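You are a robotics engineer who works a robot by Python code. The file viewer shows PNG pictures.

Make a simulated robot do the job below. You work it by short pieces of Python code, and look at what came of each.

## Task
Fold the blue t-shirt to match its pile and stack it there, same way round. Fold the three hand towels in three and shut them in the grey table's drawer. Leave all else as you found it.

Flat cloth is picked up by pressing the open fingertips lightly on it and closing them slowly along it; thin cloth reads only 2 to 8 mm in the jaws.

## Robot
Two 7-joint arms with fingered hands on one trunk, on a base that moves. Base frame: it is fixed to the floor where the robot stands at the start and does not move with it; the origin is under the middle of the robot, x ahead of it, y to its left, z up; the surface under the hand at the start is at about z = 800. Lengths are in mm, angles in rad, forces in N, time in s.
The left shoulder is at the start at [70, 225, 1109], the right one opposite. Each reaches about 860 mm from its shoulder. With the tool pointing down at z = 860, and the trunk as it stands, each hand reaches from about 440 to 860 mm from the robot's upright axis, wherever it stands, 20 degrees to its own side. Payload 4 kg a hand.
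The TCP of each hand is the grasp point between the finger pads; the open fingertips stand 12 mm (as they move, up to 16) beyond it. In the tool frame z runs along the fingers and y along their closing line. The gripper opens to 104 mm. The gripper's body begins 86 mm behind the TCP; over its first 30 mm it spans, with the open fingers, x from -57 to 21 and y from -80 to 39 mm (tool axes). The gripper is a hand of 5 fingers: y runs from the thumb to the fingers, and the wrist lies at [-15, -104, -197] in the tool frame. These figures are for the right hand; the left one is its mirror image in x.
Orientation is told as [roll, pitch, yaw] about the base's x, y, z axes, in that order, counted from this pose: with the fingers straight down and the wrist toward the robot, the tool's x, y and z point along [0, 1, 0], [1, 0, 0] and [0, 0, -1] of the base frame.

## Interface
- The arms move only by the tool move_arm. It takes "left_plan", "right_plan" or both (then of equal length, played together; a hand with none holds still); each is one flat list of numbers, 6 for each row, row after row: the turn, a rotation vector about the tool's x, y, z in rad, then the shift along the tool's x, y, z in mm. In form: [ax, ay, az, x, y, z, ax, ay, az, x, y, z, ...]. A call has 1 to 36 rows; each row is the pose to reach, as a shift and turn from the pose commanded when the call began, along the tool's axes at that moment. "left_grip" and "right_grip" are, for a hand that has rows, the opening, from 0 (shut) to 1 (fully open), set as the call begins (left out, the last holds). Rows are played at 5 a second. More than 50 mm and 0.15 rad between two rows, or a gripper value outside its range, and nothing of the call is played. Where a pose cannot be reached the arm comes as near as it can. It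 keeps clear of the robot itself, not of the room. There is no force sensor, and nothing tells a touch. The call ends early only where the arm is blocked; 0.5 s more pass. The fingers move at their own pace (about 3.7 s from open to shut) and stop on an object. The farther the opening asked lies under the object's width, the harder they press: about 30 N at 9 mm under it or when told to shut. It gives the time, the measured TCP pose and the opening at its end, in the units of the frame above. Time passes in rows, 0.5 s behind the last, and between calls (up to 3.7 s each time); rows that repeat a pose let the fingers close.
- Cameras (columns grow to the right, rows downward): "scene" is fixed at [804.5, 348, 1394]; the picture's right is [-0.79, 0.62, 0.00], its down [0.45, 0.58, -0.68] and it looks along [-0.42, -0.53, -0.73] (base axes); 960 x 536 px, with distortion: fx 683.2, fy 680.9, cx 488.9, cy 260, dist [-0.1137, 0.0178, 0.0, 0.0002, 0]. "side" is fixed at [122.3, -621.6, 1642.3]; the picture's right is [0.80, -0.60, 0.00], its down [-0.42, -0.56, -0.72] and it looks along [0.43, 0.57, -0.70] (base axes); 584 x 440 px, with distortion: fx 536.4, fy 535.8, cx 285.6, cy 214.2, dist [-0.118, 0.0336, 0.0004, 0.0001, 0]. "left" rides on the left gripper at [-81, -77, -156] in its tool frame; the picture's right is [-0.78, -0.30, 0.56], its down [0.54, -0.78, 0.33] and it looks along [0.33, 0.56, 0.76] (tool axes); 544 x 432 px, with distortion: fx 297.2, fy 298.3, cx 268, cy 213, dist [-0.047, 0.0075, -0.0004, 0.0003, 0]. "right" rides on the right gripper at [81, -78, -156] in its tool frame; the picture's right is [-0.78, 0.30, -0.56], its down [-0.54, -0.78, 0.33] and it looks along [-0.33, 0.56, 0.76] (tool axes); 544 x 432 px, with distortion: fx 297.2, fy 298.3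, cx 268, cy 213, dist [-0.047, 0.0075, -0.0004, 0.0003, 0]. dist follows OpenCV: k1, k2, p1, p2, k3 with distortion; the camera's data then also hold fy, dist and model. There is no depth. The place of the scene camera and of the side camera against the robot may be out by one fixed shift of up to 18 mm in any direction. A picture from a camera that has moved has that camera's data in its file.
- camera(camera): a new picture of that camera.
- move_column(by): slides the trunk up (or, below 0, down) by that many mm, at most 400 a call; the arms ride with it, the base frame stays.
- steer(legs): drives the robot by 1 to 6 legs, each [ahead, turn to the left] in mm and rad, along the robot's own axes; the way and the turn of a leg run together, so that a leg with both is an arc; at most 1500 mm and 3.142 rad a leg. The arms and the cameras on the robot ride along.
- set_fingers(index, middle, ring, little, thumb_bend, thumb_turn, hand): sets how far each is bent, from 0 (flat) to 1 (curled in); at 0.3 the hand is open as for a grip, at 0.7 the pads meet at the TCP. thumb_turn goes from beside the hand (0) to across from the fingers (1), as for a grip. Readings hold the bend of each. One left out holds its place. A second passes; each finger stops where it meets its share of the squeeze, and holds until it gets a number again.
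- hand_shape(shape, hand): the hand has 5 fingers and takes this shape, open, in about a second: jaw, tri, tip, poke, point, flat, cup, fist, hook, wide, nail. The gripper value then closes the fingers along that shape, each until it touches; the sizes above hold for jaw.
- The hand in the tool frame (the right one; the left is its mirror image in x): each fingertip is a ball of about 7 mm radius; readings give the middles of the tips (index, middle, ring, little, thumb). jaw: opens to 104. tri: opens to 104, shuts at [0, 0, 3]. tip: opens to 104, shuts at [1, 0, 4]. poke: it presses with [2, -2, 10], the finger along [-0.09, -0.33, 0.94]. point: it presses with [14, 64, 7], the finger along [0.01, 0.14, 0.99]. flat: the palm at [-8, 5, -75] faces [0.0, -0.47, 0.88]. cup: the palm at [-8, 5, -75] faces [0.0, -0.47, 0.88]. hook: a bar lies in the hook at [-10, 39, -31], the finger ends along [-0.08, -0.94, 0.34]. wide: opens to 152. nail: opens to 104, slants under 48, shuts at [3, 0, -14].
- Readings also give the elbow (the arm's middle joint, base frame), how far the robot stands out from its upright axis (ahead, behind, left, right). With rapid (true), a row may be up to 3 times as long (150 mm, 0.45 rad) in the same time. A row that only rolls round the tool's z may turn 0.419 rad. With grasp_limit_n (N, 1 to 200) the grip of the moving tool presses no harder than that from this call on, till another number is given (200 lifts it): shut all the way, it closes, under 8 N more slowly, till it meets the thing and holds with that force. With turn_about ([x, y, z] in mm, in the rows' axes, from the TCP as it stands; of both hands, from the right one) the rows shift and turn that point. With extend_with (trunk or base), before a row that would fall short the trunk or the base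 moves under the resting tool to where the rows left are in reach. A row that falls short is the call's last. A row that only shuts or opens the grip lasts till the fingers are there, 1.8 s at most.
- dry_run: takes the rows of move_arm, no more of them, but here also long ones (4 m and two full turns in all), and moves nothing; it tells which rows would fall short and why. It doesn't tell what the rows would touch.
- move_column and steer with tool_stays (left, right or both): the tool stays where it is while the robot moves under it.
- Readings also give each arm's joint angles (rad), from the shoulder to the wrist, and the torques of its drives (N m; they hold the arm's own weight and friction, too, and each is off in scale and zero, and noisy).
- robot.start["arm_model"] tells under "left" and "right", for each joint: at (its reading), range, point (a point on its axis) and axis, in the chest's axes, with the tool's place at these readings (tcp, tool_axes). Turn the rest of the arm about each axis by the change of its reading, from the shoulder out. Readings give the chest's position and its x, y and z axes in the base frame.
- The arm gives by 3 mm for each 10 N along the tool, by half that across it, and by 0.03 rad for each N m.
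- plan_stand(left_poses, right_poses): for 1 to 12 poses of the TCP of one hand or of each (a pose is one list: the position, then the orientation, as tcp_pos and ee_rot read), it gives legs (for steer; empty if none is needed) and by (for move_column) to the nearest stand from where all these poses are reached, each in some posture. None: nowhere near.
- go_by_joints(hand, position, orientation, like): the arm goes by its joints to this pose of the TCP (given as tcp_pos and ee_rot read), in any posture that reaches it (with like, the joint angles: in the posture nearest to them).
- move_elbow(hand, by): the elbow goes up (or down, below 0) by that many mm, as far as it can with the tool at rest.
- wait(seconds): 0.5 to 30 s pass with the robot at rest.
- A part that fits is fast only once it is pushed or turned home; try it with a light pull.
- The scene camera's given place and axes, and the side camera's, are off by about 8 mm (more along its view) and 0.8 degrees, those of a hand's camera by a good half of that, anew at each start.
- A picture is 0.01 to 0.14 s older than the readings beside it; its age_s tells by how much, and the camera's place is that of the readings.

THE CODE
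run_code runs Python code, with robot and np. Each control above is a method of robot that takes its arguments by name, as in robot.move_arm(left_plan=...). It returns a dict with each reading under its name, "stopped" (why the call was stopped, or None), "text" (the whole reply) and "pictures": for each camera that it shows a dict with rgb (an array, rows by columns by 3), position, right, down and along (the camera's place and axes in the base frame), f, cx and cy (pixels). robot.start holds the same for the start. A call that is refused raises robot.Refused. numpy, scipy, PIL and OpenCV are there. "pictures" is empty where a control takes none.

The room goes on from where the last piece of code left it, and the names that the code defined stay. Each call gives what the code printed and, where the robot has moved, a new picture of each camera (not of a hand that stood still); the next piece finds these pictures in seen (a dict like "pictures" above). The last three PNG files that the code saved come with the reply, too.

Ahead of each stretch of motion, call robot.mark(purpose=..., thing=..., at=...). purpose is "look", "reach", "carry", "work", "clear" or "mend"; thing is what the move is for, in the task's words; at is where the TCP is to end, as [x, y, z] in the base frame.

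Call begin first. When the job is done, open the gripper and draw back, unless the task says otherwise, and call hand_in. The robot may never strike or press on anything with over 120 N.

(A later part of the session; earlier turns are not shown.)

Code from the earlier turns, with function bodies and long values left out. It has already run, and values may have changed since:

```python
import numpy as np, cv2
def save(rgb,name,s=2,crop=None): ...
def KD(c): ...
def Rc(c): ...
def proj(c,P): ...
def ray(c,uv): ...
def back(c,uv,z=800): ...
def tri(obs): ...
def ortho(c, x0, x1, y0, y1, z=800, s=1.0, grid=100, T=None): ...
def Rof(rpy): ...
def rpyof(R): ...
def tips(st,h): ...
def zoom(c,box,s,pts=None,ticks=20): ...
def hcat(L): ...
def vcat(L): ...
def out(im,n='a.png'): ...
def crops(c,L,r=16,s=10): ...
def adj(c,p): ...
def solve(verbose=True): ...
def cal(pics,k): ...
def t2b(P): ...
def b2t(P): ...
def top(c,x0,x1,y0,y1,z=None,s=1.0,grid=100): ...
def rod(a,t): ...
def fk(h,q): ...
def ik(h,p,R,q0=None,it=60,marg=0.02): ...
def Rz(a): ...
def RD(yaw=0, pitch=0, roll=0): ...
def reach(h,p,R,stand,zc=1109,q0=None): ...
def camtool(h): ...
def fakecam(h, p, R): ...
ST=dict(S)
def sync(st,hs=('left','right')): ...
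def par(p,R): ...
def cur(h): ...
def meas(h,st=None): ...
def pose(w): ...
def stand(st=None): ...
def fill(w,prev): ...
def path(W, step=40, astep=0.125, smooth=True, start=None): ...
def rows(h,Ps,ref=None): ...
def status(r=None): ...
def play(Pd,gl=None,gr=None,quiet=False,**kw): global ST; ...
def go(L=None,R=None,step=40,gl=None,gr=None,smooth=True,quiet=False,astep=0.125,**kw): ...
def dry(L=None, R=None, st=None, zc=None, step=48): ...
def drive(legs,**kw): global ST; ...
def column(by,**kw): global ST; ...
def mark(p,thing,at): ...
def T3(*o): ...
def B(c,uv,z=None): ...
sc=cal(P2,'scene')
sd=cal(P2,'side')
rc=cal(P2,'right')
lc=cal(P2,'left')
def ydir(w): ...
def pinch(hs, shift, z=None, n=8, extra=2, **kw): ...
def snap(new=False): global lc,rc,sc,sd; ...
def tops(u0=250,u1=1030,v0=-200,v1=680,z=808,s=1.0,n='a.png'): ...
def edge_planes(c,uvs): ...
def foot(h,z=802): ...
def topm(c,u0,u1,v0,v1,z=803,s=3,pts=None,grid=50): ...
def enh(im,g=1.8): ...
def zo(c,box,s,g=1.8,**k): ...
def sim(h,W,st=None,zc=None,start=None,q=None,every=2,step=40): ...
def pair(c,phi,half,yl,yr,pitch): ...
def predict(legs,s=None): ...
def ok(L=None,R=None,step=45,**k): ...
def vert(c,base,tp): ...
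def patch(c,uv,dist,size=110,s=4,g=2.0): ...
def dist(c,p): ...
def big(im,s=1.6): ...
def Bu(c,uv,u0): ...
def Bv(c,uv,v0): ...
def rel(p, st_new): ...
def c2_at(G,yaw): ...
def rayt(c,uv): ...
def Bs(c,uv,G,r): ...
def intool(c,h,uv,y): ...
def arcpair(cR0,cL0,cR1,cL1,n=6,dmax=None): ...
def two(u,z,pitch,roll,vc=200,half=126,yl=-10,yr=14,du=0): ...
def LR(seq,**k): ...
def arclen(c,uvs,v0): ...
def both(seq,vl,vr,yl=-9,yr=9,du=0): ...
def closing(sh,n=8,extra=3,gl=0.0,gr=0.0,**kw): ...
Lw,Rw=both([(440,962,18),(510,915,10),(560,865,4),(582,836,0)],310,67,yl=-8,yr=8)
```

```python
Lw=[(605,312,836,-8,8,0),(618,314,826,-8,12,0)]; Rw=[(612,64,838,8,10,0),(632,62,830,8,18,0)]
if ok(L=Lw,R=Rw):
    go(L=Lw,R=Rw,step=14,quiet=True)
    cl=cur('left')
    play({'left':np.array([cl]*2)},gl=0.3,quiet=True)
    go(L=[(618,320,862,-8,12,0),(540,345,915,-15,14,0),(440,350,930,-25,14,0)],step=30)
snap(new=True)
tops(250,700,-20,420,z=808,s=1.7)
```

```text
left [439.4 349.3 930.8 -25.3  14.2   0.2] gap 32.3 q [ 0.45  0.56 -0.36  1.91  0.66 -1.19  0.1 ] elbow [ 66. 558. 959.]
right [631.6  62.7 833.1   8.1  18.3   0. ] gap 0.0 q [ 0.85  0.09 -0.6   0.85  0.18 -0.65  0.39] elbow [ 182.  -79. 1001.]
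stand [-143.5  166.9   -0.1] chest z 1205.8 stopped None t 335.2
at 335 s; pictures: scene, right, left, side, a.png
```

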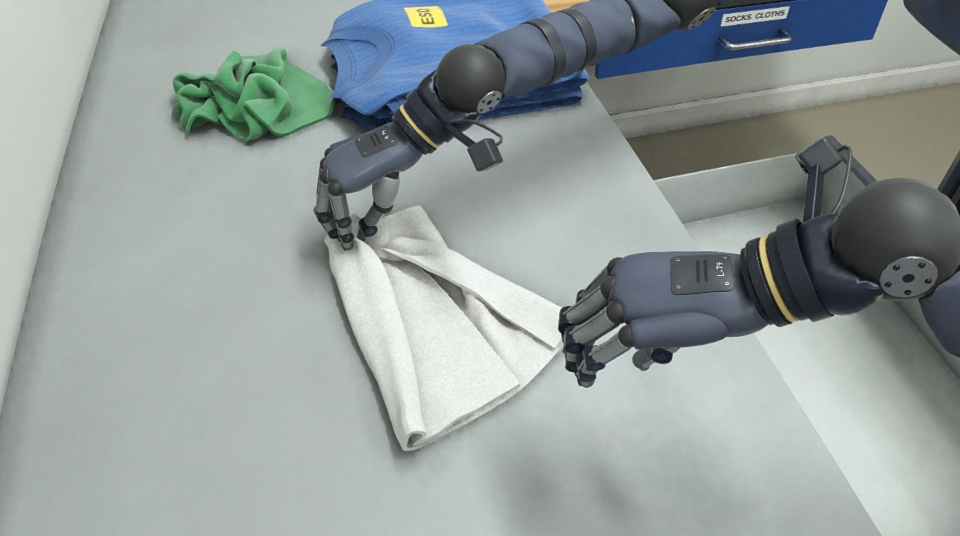

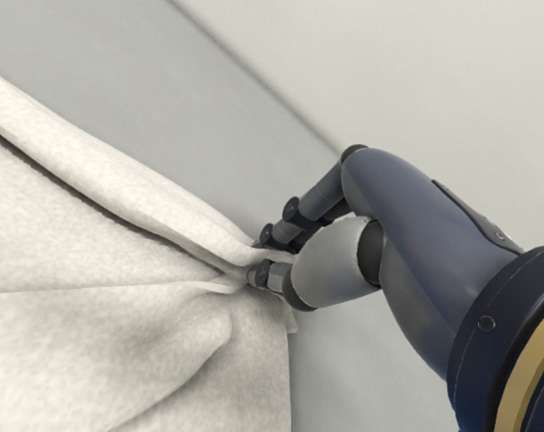

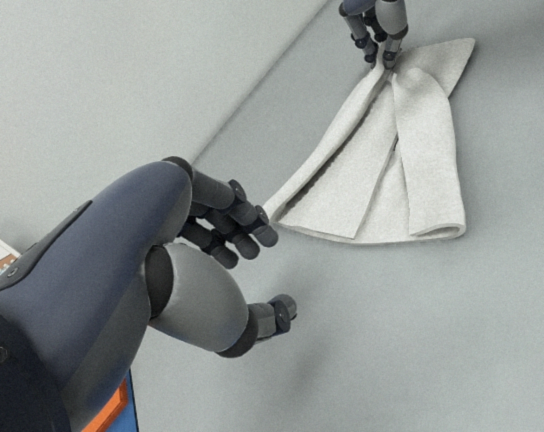

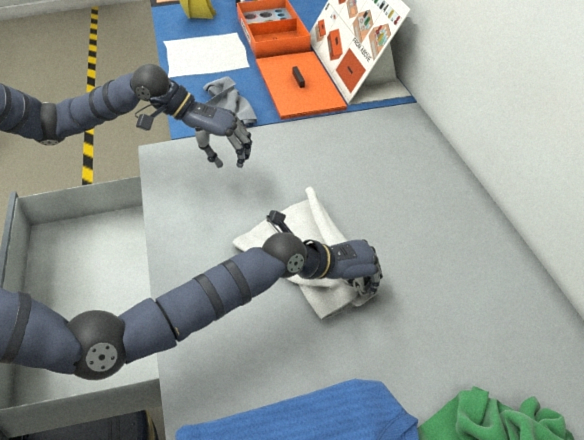

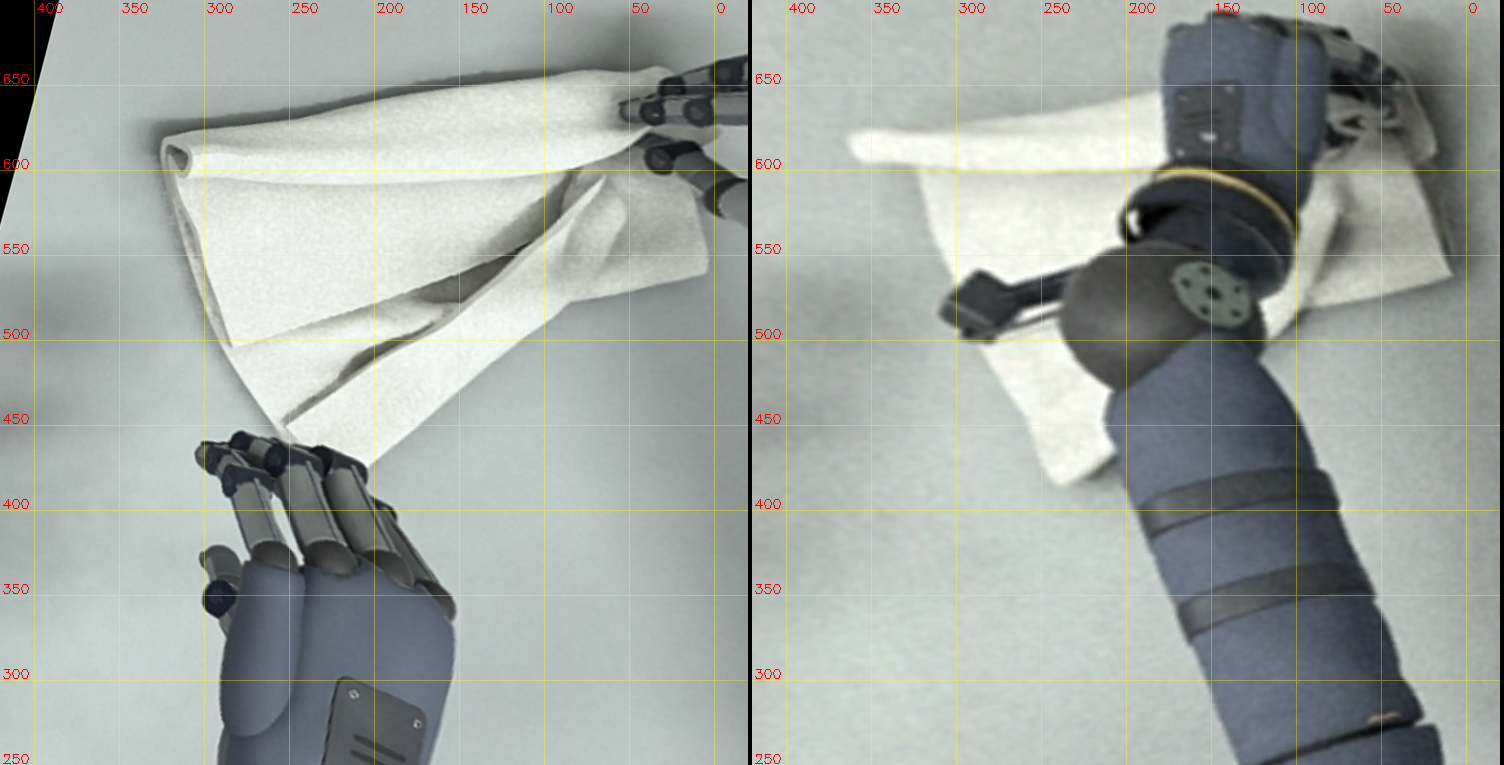

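```python
mark('mend','white hand towel (take the hem corners afresh)',(590,70,870))
cr=cur('right')
play({'right':np.array([cr+[3,0,2,0,0,0]]*2)},gr=0.3,quiet=True)
go(R=[(634,60,870,10,16,0),(600,40,905,20,12,0)],L=[(435,320,920,0,10,0),(425,285,900,25,5,6)],step=25,gl=0.24)
snap(new=True)
tops(350,700,-20,380,z=810,s=1.9)
out(hcat([zo(lc,(200,100,544,400),2.3,g=1.3),zo(rc,(60,160,360,432),2.5,g=1.3)]),'b.png')
```

```text
left [424.  284.7 900.   25.    4.8   6.2] gap 25.1 q [ 0.6   0.14 -0.66  1.75 -0.22 -1.85  0.9 ] elbow [122. 422. 943.]
right [599.7  40.6 904.6  20.3  12.    0.2] gap 31.7 q [ 0.89  0.25 -0.59  1.12  0.58 -0.96  0.05] elbow [ 186. -132. 1017.]
stand [-143.5  166.9   -0.1] chest z 1205.7 stopped None t 339.1
at 339 s; pictures: scene, right, left, side, a.png, b.png
```

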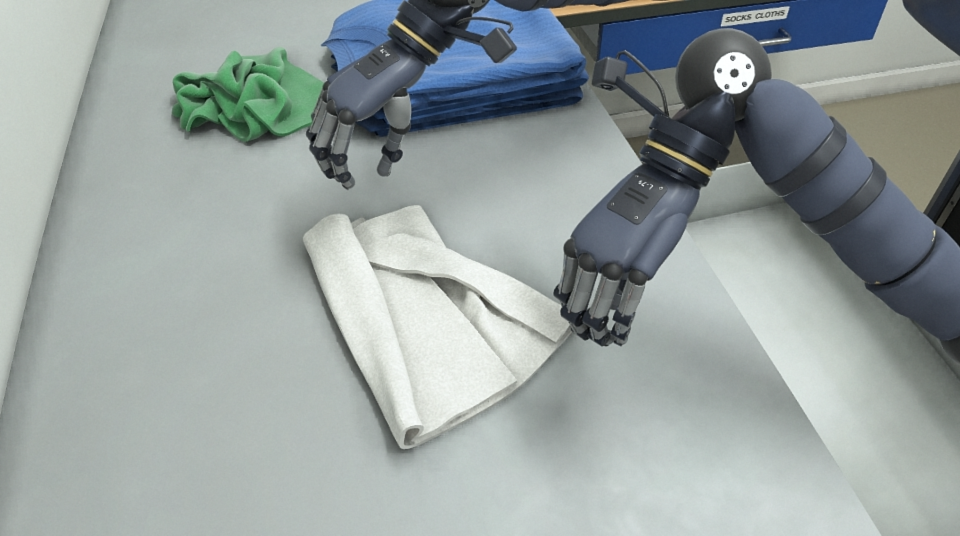

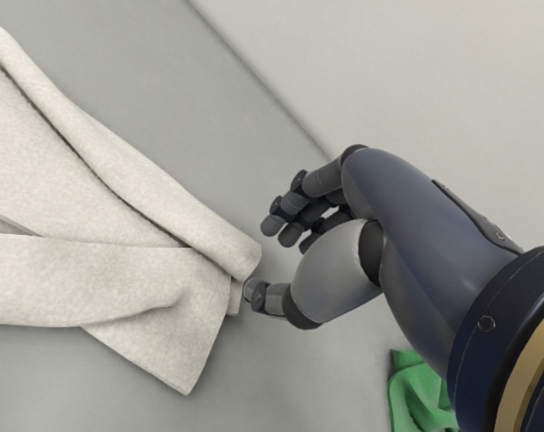

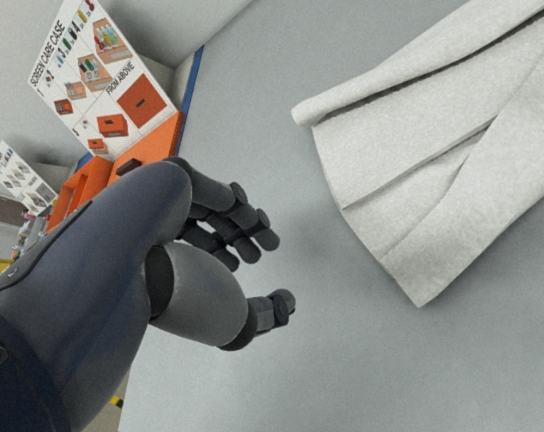

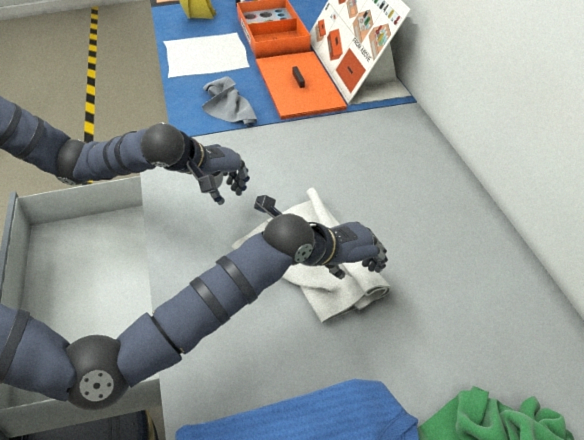

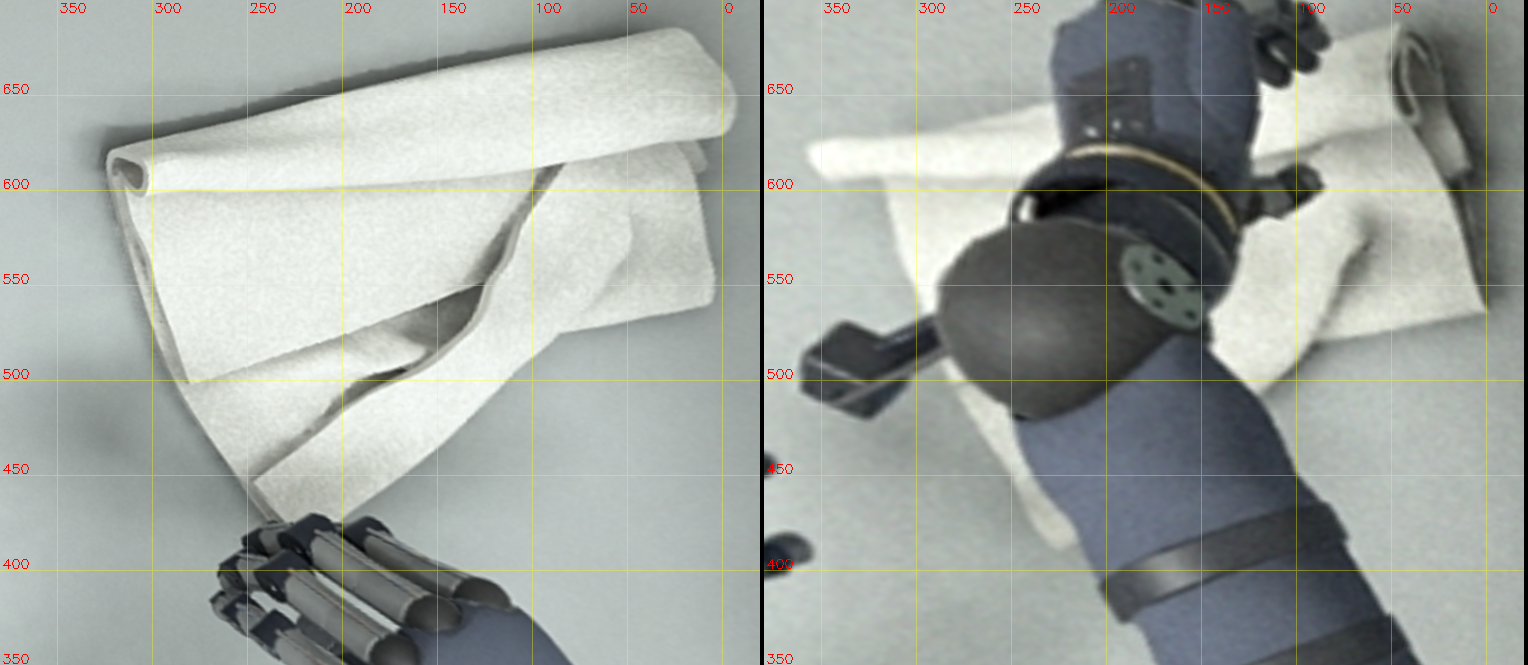

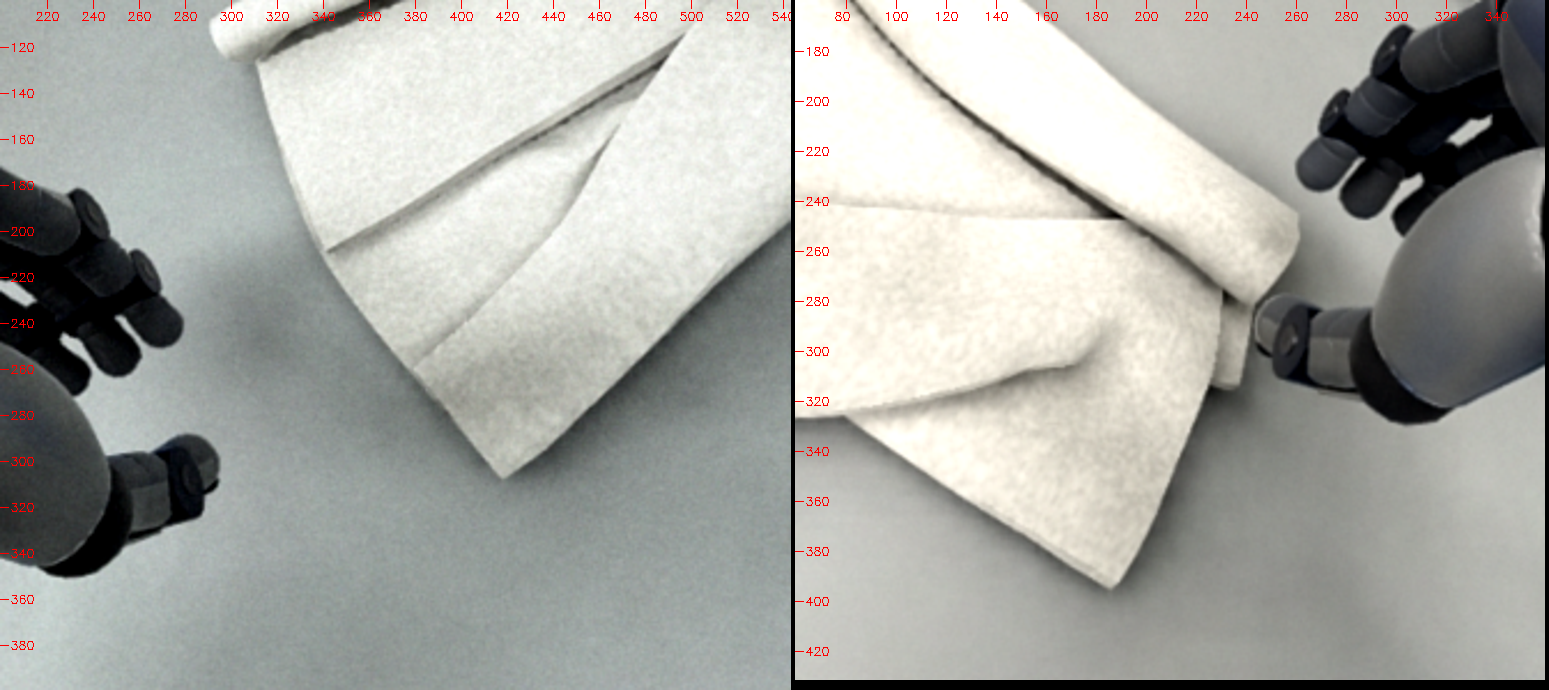

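```python
c1=T3((lc,(380,260)),(sc,(555,342)))
c2=B(lc,[(419,307),(440,205)],808); print(c2)
n_=np.array([np.cos(np.radians(38)),np.sin(np.radians(38))]); e_=np.array([n_[1],-n_[0]])
Pp=c1[:2]+20*e_-20*n_
print(Pp)
Lw=[(Pp[0]-3,Pp[1]+10,850,34,3,4),(Pp[0],Pp[1],815,38,1,3)]
Rw=[(560,0,930,20,14,5),(500,-40,960,20,16,15)]
if ok(L=Lw,R=Rw):
    go(L=Lw,R=Rw,step=22)
snap(new=True)
out(zo(lc,(180,150,400,380),4,g=1.3),'a.png')
```

```text
[447.  247.6 810.6] [0.1 0.1]
[[411.4 222.6 808. ]
 [484.3 200.3 808. ]]
[443.59 219.51]
left [443.1 218.7 816.7  38.    1.1   2.9] gap 24.9 q [ 0.66 -0.02 -0.79  1.34 -0.22 -1.74  1.3 ] elbow [136. 369. 953.]
right [500.2 -40.  960.1  20.   15.9  14.8] gap 31.7 q [ 0.64  0.59 -0.36  1.6   1.   -1.08  0.04] elbow [ 105. -238.  994.]
stand [-143.5  166.9   -0.1] chest z 1205.7 stopped None t 341.1
at 341 s; pictures: scene, right, left, side, a.png
```

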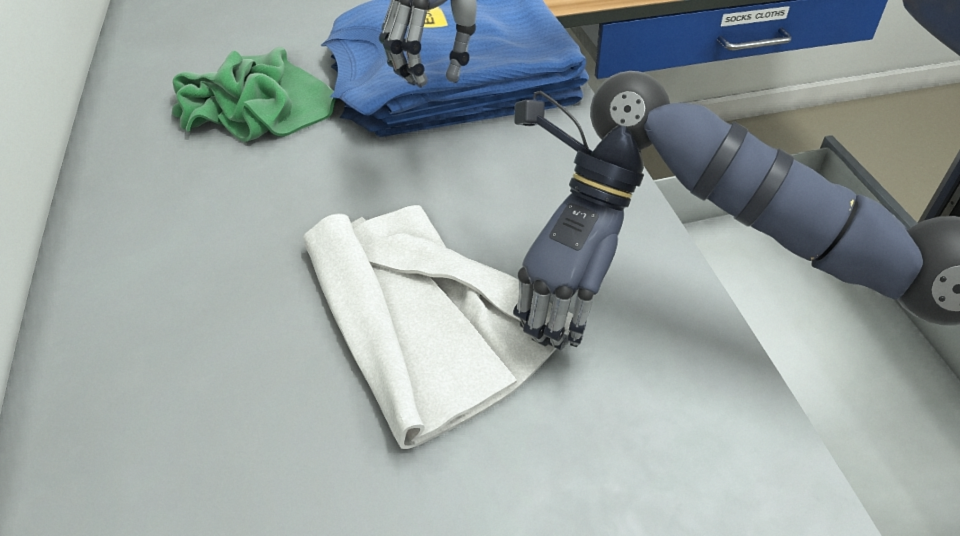

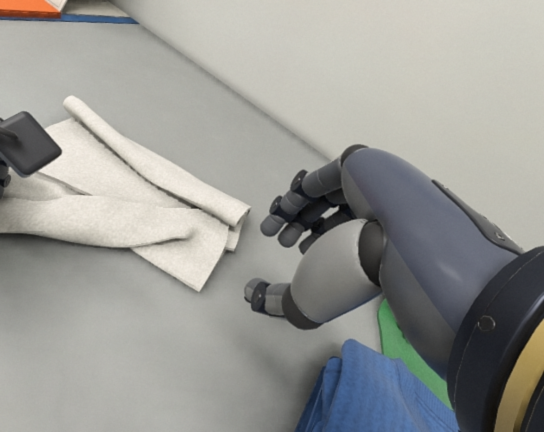

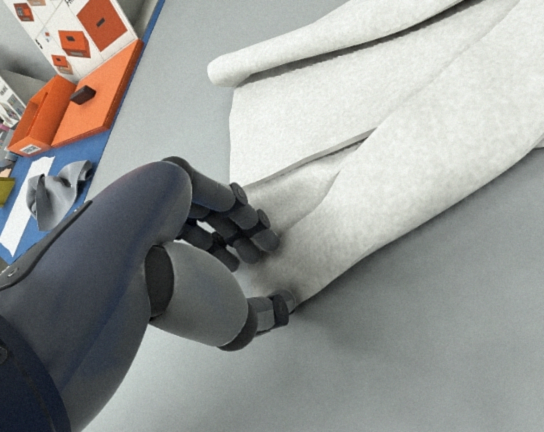

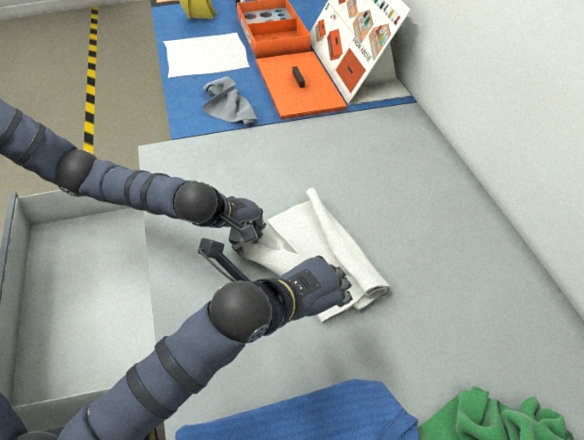

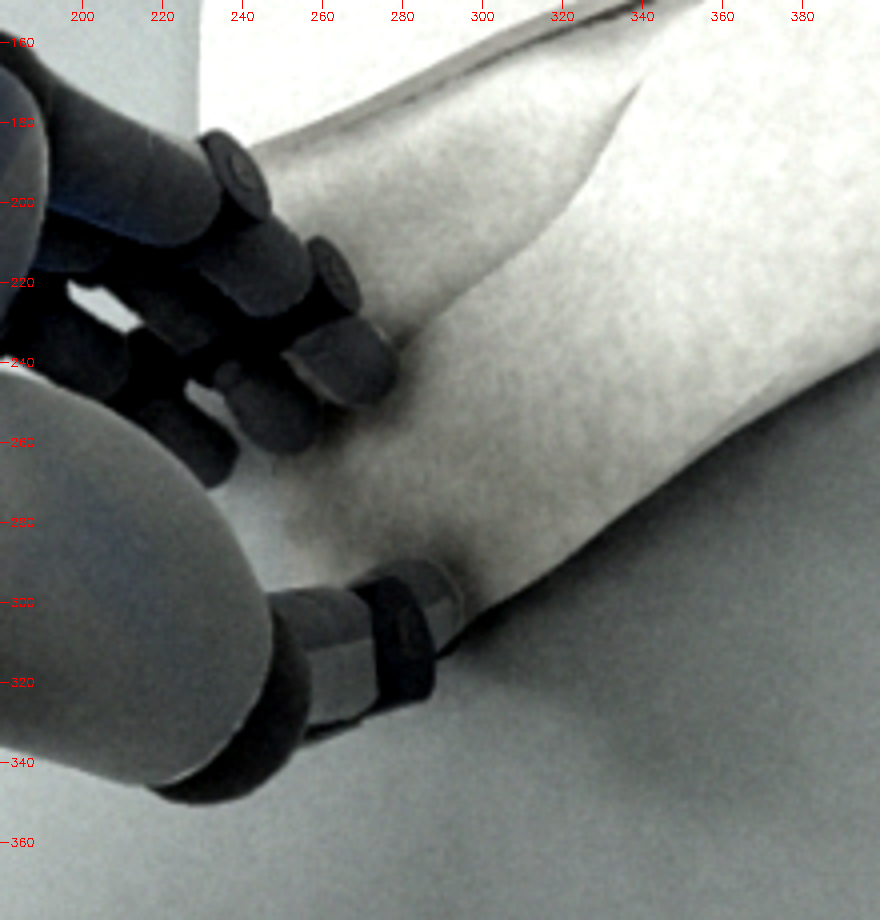

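```python
pinch(('left',),4,n=6,quiet=True)
print(ST['left_fingertips'])
mark('mend','white hand towel (lift by the hem corner)',(420,300,1330))
go(L=[(440,228,860,30,6,0),(425,260,950,15,14,-15)],step=25)
snap(new=True)
out(zo(lc,(180,150,400,380),4,g=1.3),'a.png')
```

```text
[[-6.4, 0.1, 2.8], [13.1, 0.9, 3.4], [26.7, 0.2, 0.1], [42.9, 2.2, -12.0], [3.5, 1.8, 1.2]]
left [423.9 260.2 951.   15.1  13.9 -15.1] gap 0.0 q [ 0.54  0.35 -0.66  2.04  0.03 -1.52  1.05] elbow [ 99. 492. 945.]
right [500.3 -39.6 960.2  20.   15.9  14.8] gap 31.7 q [ 0.64  0.59 -0.36  1.6   1.   -1.08  0.04] elbow [ 105. -238.  994.]
stand [-143.5  166.9   -0.1] chest z 1206.1 stopped None t 344.8
at 347 s; pictures: scene, left, side, a.png
```

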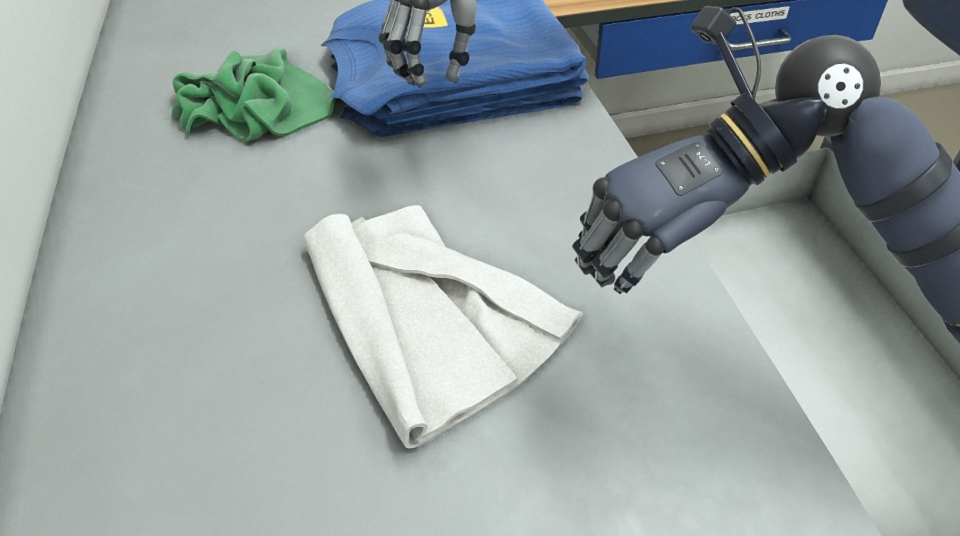

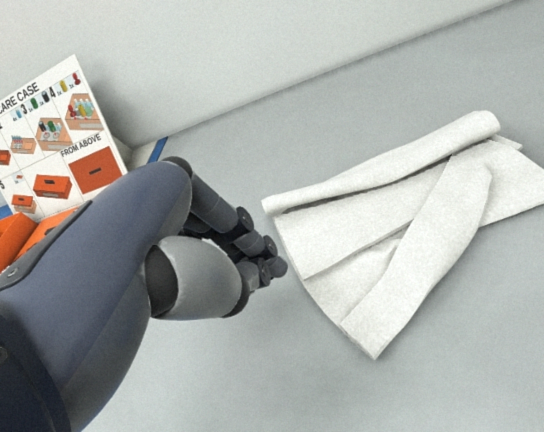

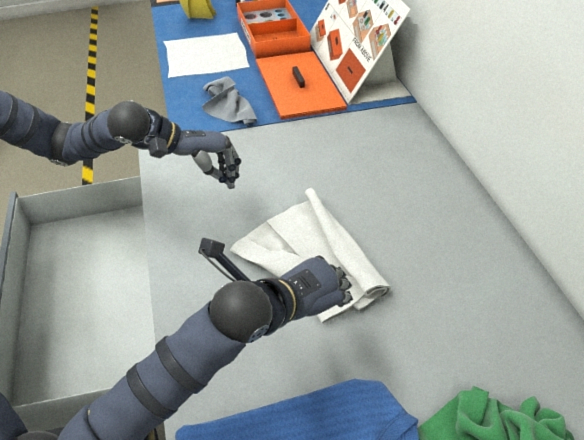

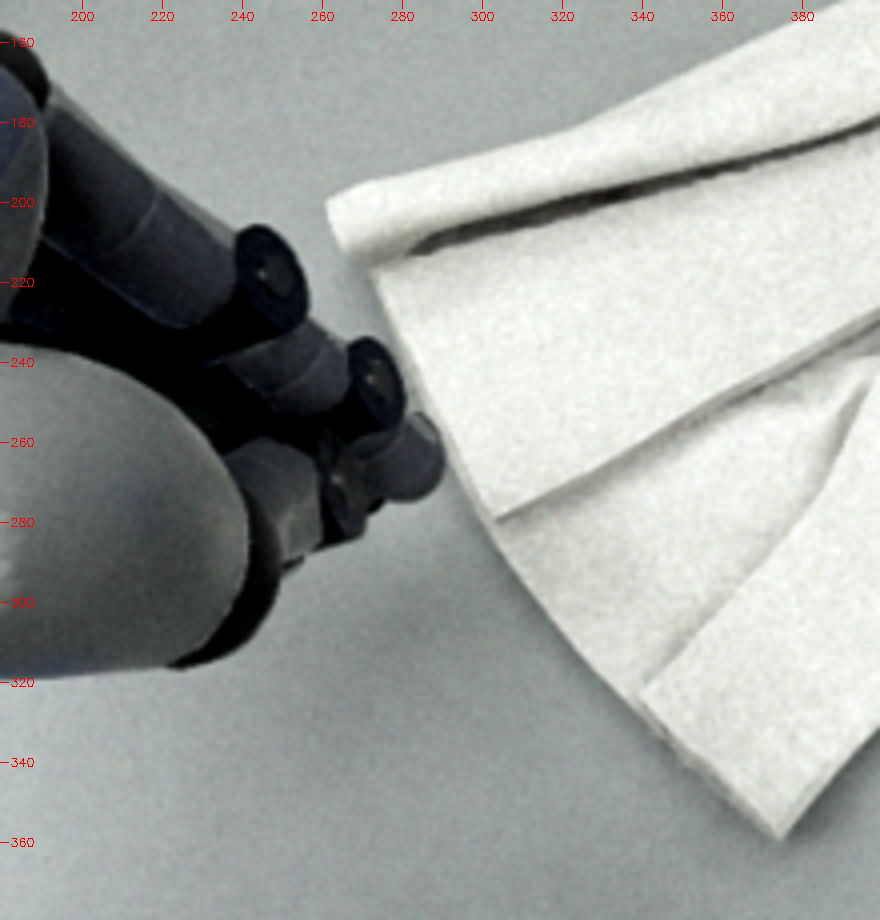

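```python
out(zo(sc,(440,300,600,440),5,g=1.2),'a.png')
c1=T3((lc,(304,279)),(sc,(515.5,381)))
print(B(lc,[(380,237),(280,230)],807))
```

```text
[499.  279.  807.2] [0.6 0.6]
[[534.2 186.4 807. ]
 [580.9 308.7 807. ]]
at 347 s; pictures: a.png
```

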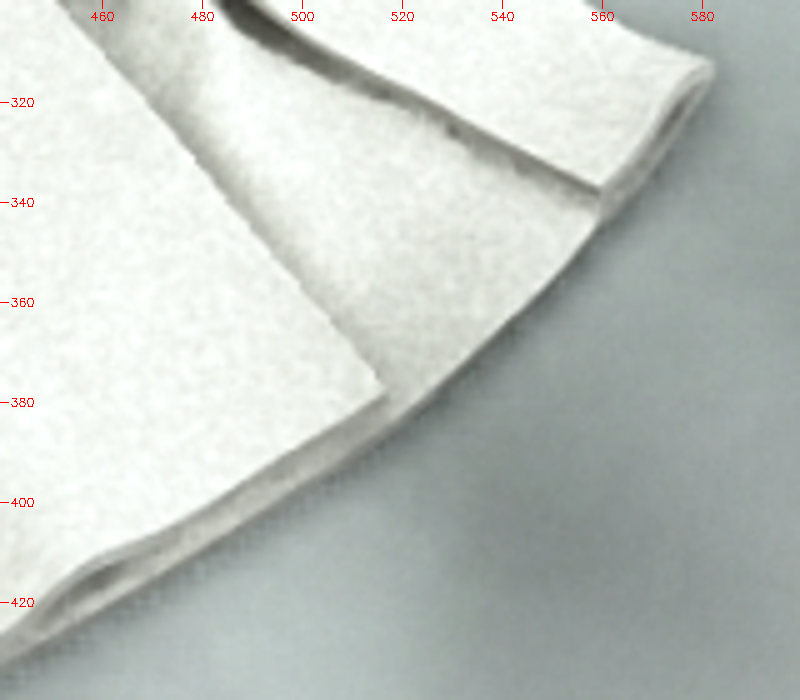

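```python
mark('mend','white hand towel (corner)',(530,265,812))
Lw=[(510,266,880,-15,4,0),(530,264,840,-24,0,0),(530,264,812.5,-24,0,0)]
if ok(L=Lw):
    go(L=Lw,gl=0.34,step=22)
    snap(new=True); l1=lc
    pinch(('left',),0,n=7)
    print(ST['left_fingertips'])
snap(new=True)
out(hcat([zo(l1,(180,150,400,380),3.2,g=1.3),zo(lc,(180,150,400,380),3.2,g=1.3)]),'a.png')
```

```text
left [529.7 262.7 816.8 -24.1   0.2   0.2] gap 35.9 q [ 0.82  0.28 -0.78  1.17  0.62 -1.03  0.14] elbow [169. 468. 998.]
right [499.4 -40.1 961.   20.   16.   14.8] gap 31.7 q [ 0.64  0.59 -0.36  1.6   1.   -1.08  0.04] elbow [ 105. -238.  994.]
stand [-143.5  166.9   -0.1] chest z 1206.2 stopped None t 350.1
left [530.3 262.6 817.3 -24.1   0.3   0.2] gap 0.0 q [ 0.82  0.28 -0.78  1.17  0.62 -1.03  0.14] elbow [169. 468. 998.]
right [499.6 -40.2 960.5  20.   15.9  14.8] gap 31.7 q [ 0.64  0.59 -0.36  1.6   1.   -1.08  0.04] elbow [ 105. -238.  994.]
stand [-143.5  166.9   -0.1] chest z 1206.1 stopped None t 352.4
[[-5.8, -0.8, 3.7], [9.7, 1.9, 4.0], [27.9, 0.2, 1.1], [43.2, 2.9, -12.6], [2.2, 3.5, 1.4]]
at 352 s; pictures: scene, left, side, a.png
```

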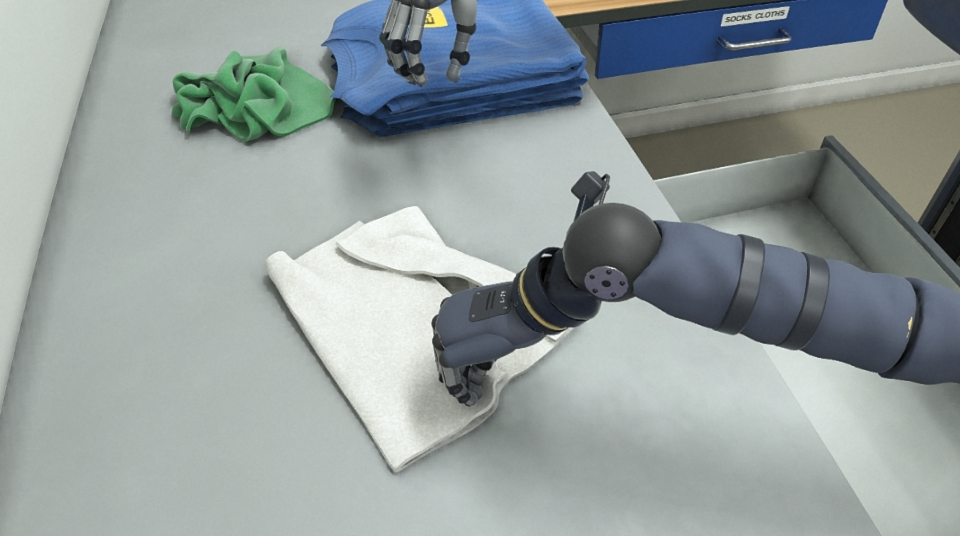

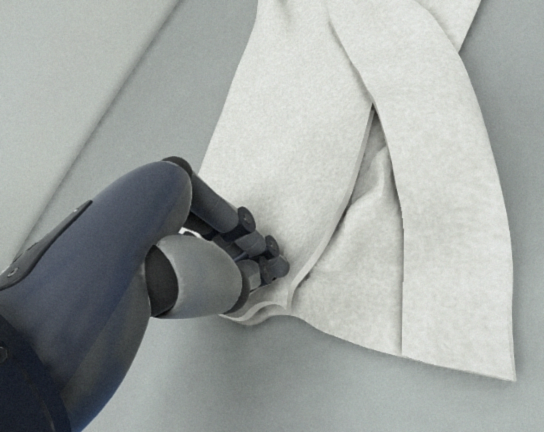

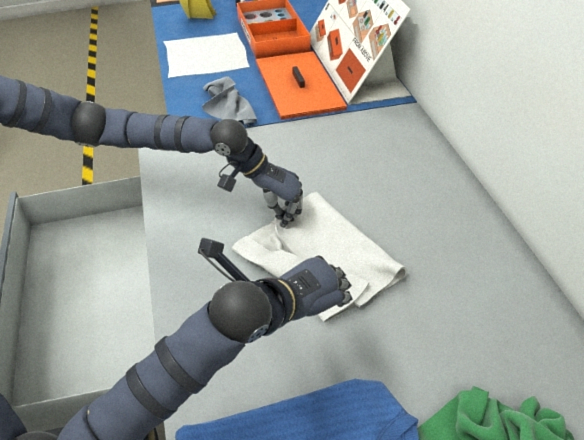

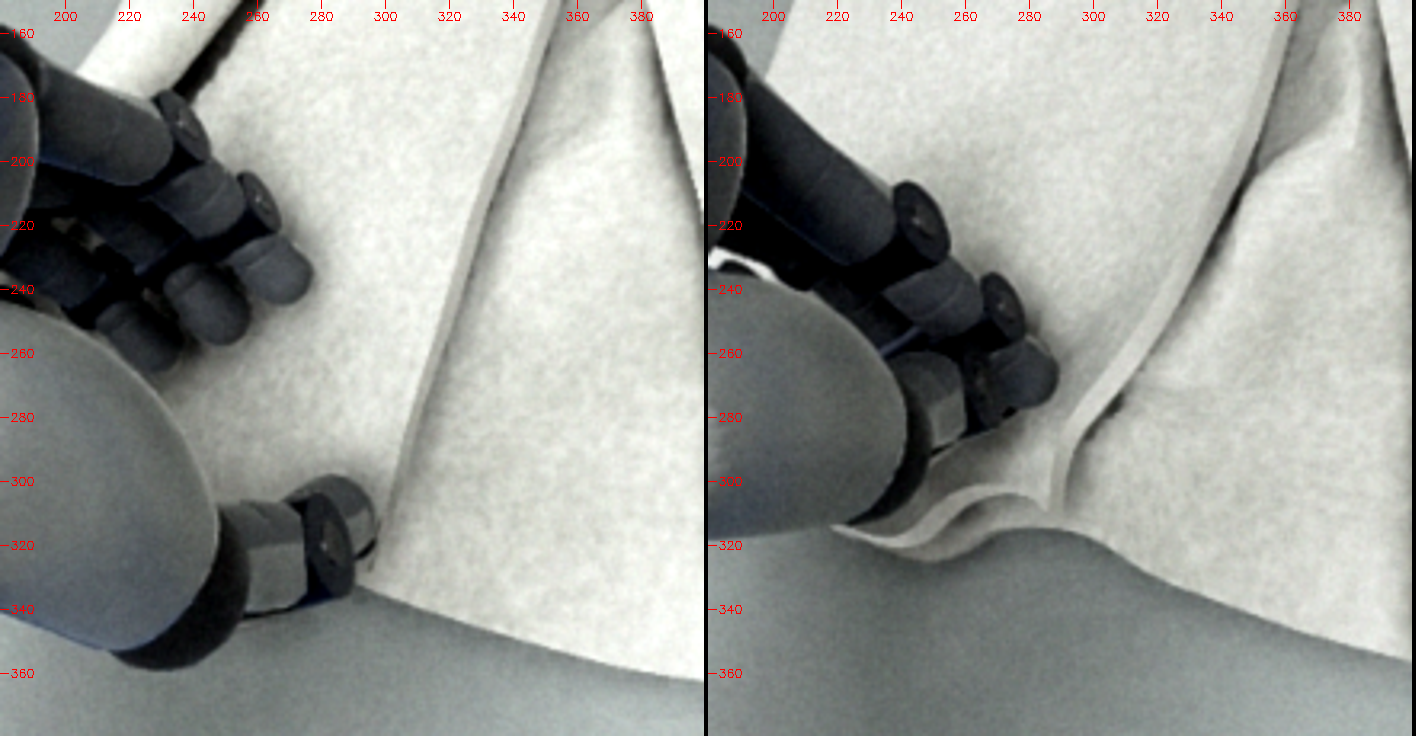

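```python
go(L=[(528,266,845,-24,2,0),(470,290,890,-20,20,0)],R=[(510,-38,955,20,16,14),(545,-10,925,25,18,10)],gl=0.34,step=25)
snap(new=True)
tops(350,730,-20,380,z=810,s=1.8)
out(hcat([zo(lc,(200,100,544,400),2.3,g=1.3),zo(rc,(60,100,360,400),2.3,g=1.3)]),'b.png')
out(zo(sc,(250,190,600,480),3.5,g=1.2),'c.png')
```

```text
left [469.4 290.2 890.9 -19.8  20.   -0.3] gap 36.3 q [ 0.53  0.55 -0.66  1.8   0.38 -0.94  0.45] elbow [ 83. 550. 965.]
right [544.8  -9.  925.6  24.9  17.8  10.2] gap 31.7 q [ 0.72  0.47 -0.45  1.38  0.96 -0.96 -0.13] elbow [ 134. -202.  993.]
stand [-143.5  166.9   -0.1] chest z 1205.7 stopped None t 354.0
at 354 s; pictures: scene, right, left, side, a.png, b.png, c.png
```

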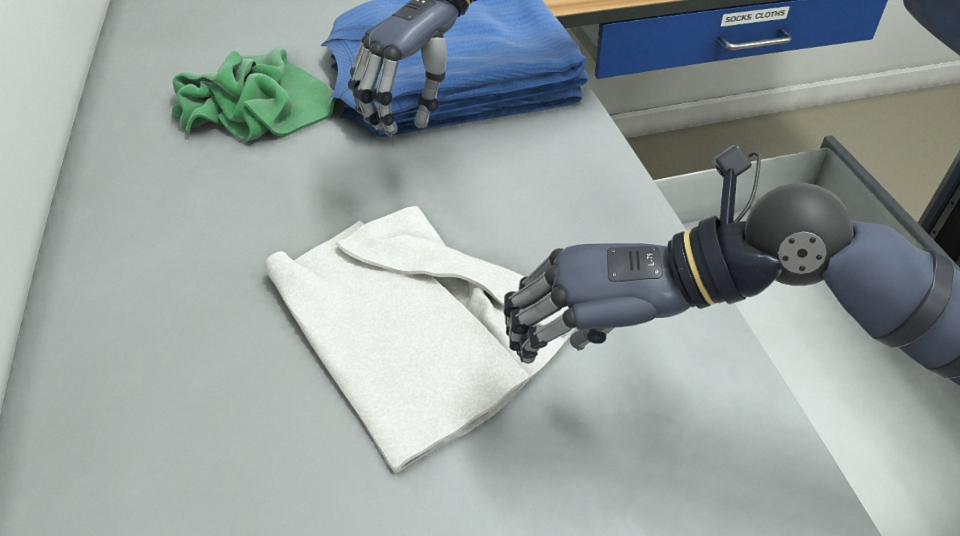

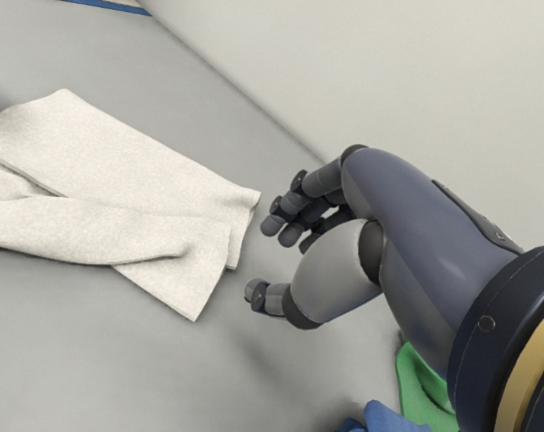

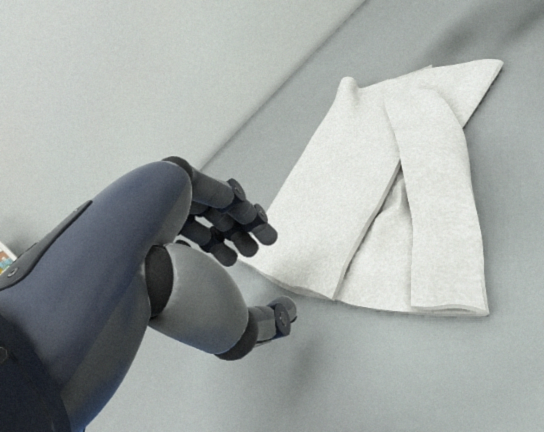

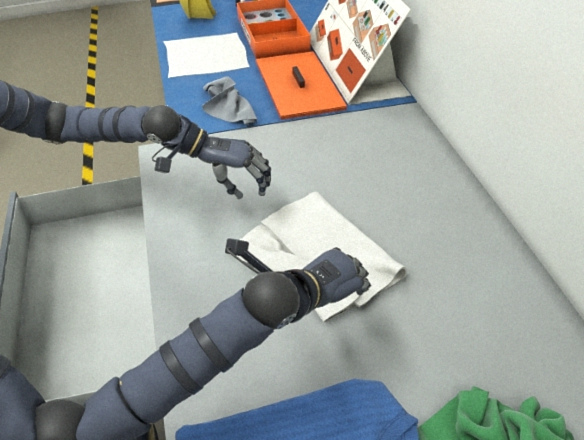

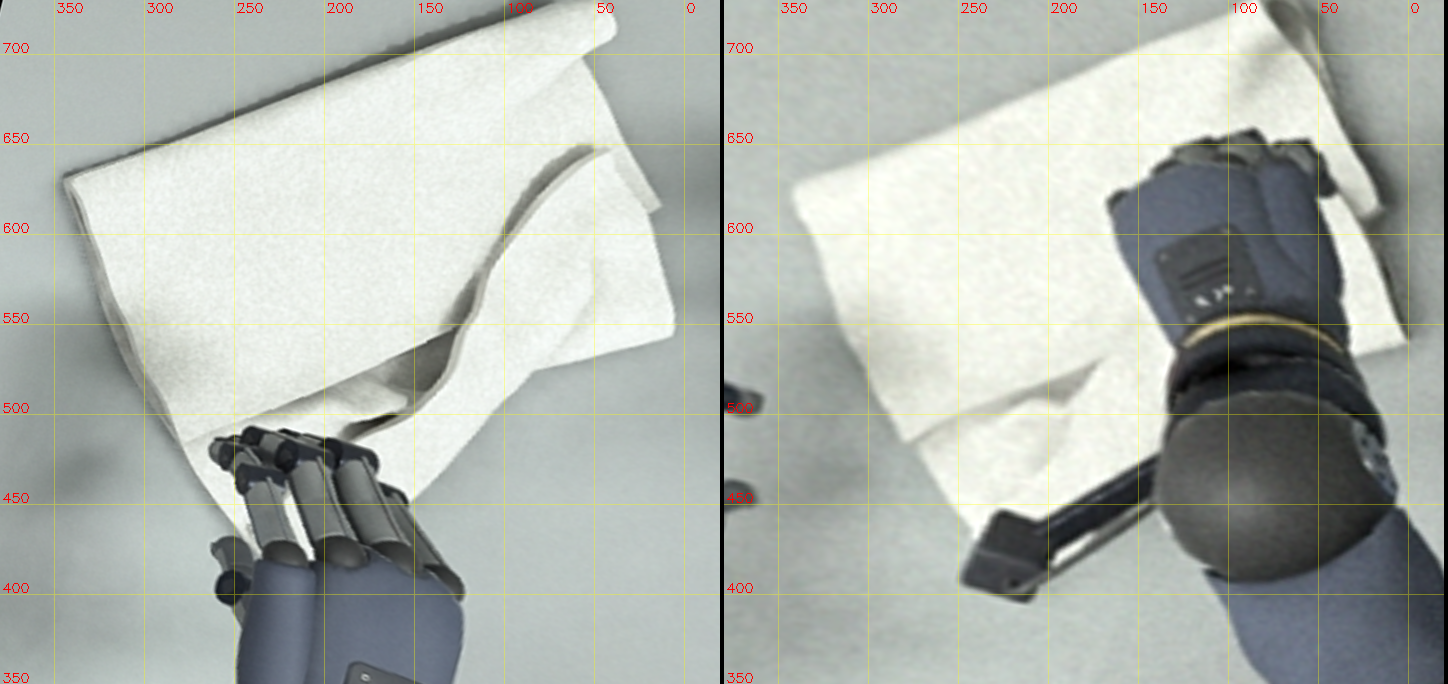

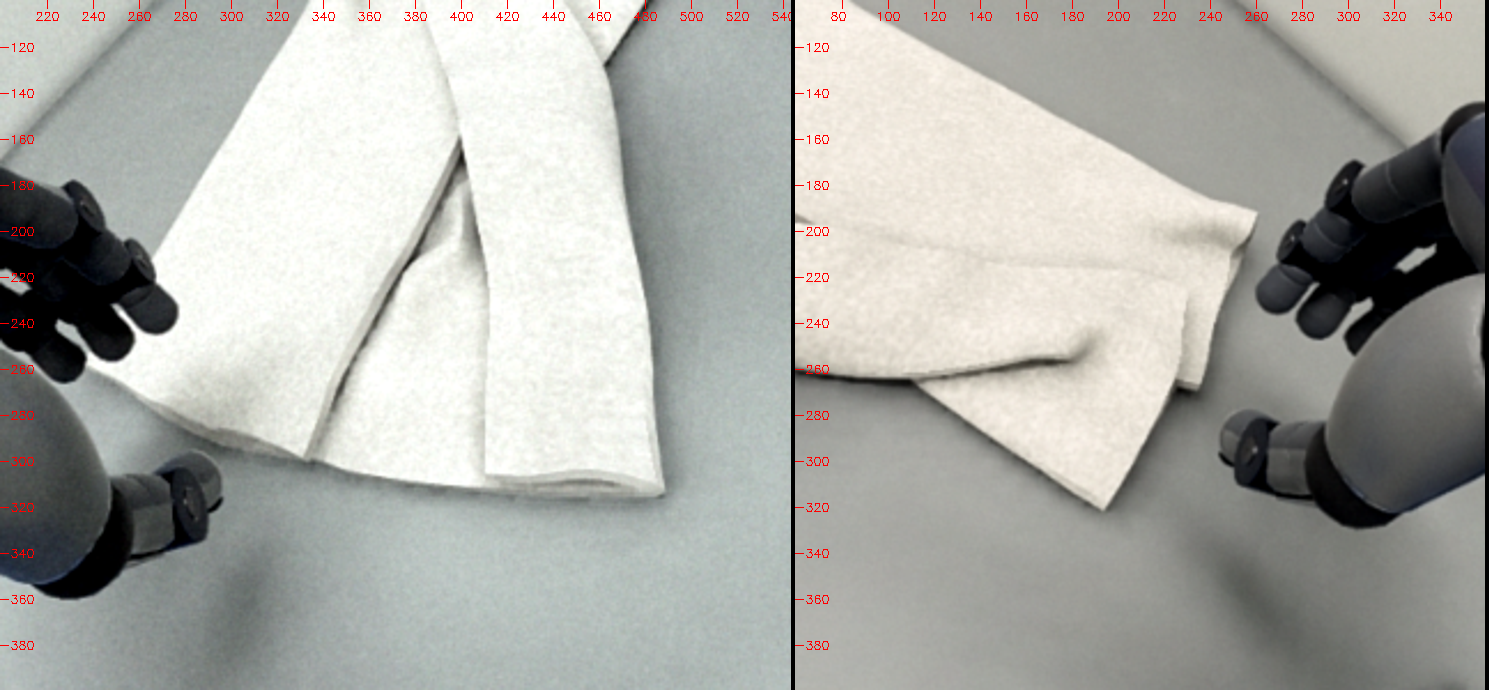

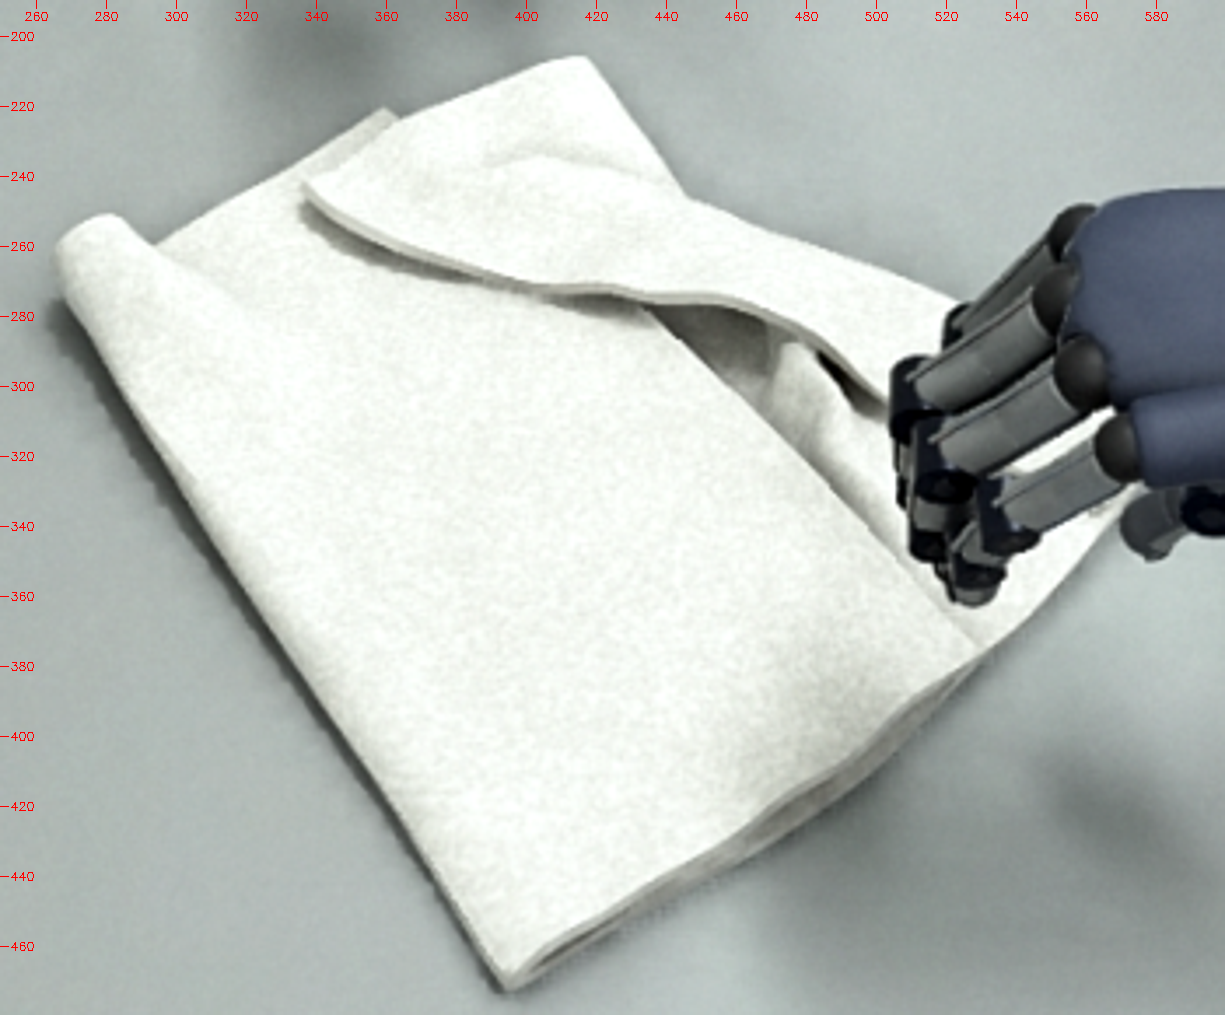

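```python
cL=B(lc,[(410,305),(411,270),(411,240),(487,312)],809); print(cL)
cR=T3((sc,(337,242)),(rc,(230,222)))
T3((sc,(337,242)),(lc,(385,92)))
print(B(sc,[(337,242),(350,256),(370,266),(400,272),(365,224),(415,206)],816))
print(B(rc,[(230,222),(205,216),(170,213),(226,262)],816))
out(zo(rc,(150,170,280,290),7,g=2.5),'a.png')
```

```text
[[435.3 241.8 809. ]
 [453.3 222.4 809. ]
 [471.2 203.8 809. ]
 [400.2 215.1 809. ]]
[645.9  57.3 825.7] [0.9 0.9]
[645.3  59.3 817.4] [6.7 6.7]
[[645.8  48.3 816. ]
 [633.9  74.8 816. ]
 [614.   96.4 816. ]
 [583.1 114.5 816. ]
 [610.   27.6 816. ]
 [546.6  13.3 816. ]]
[[657.3  60.1 816. ]
 [635.3  82.8 816. ]
 [601.9 105.8 816. ]
 [609.   25.3 816. ]]
at 354 s; pictures: a.png
```

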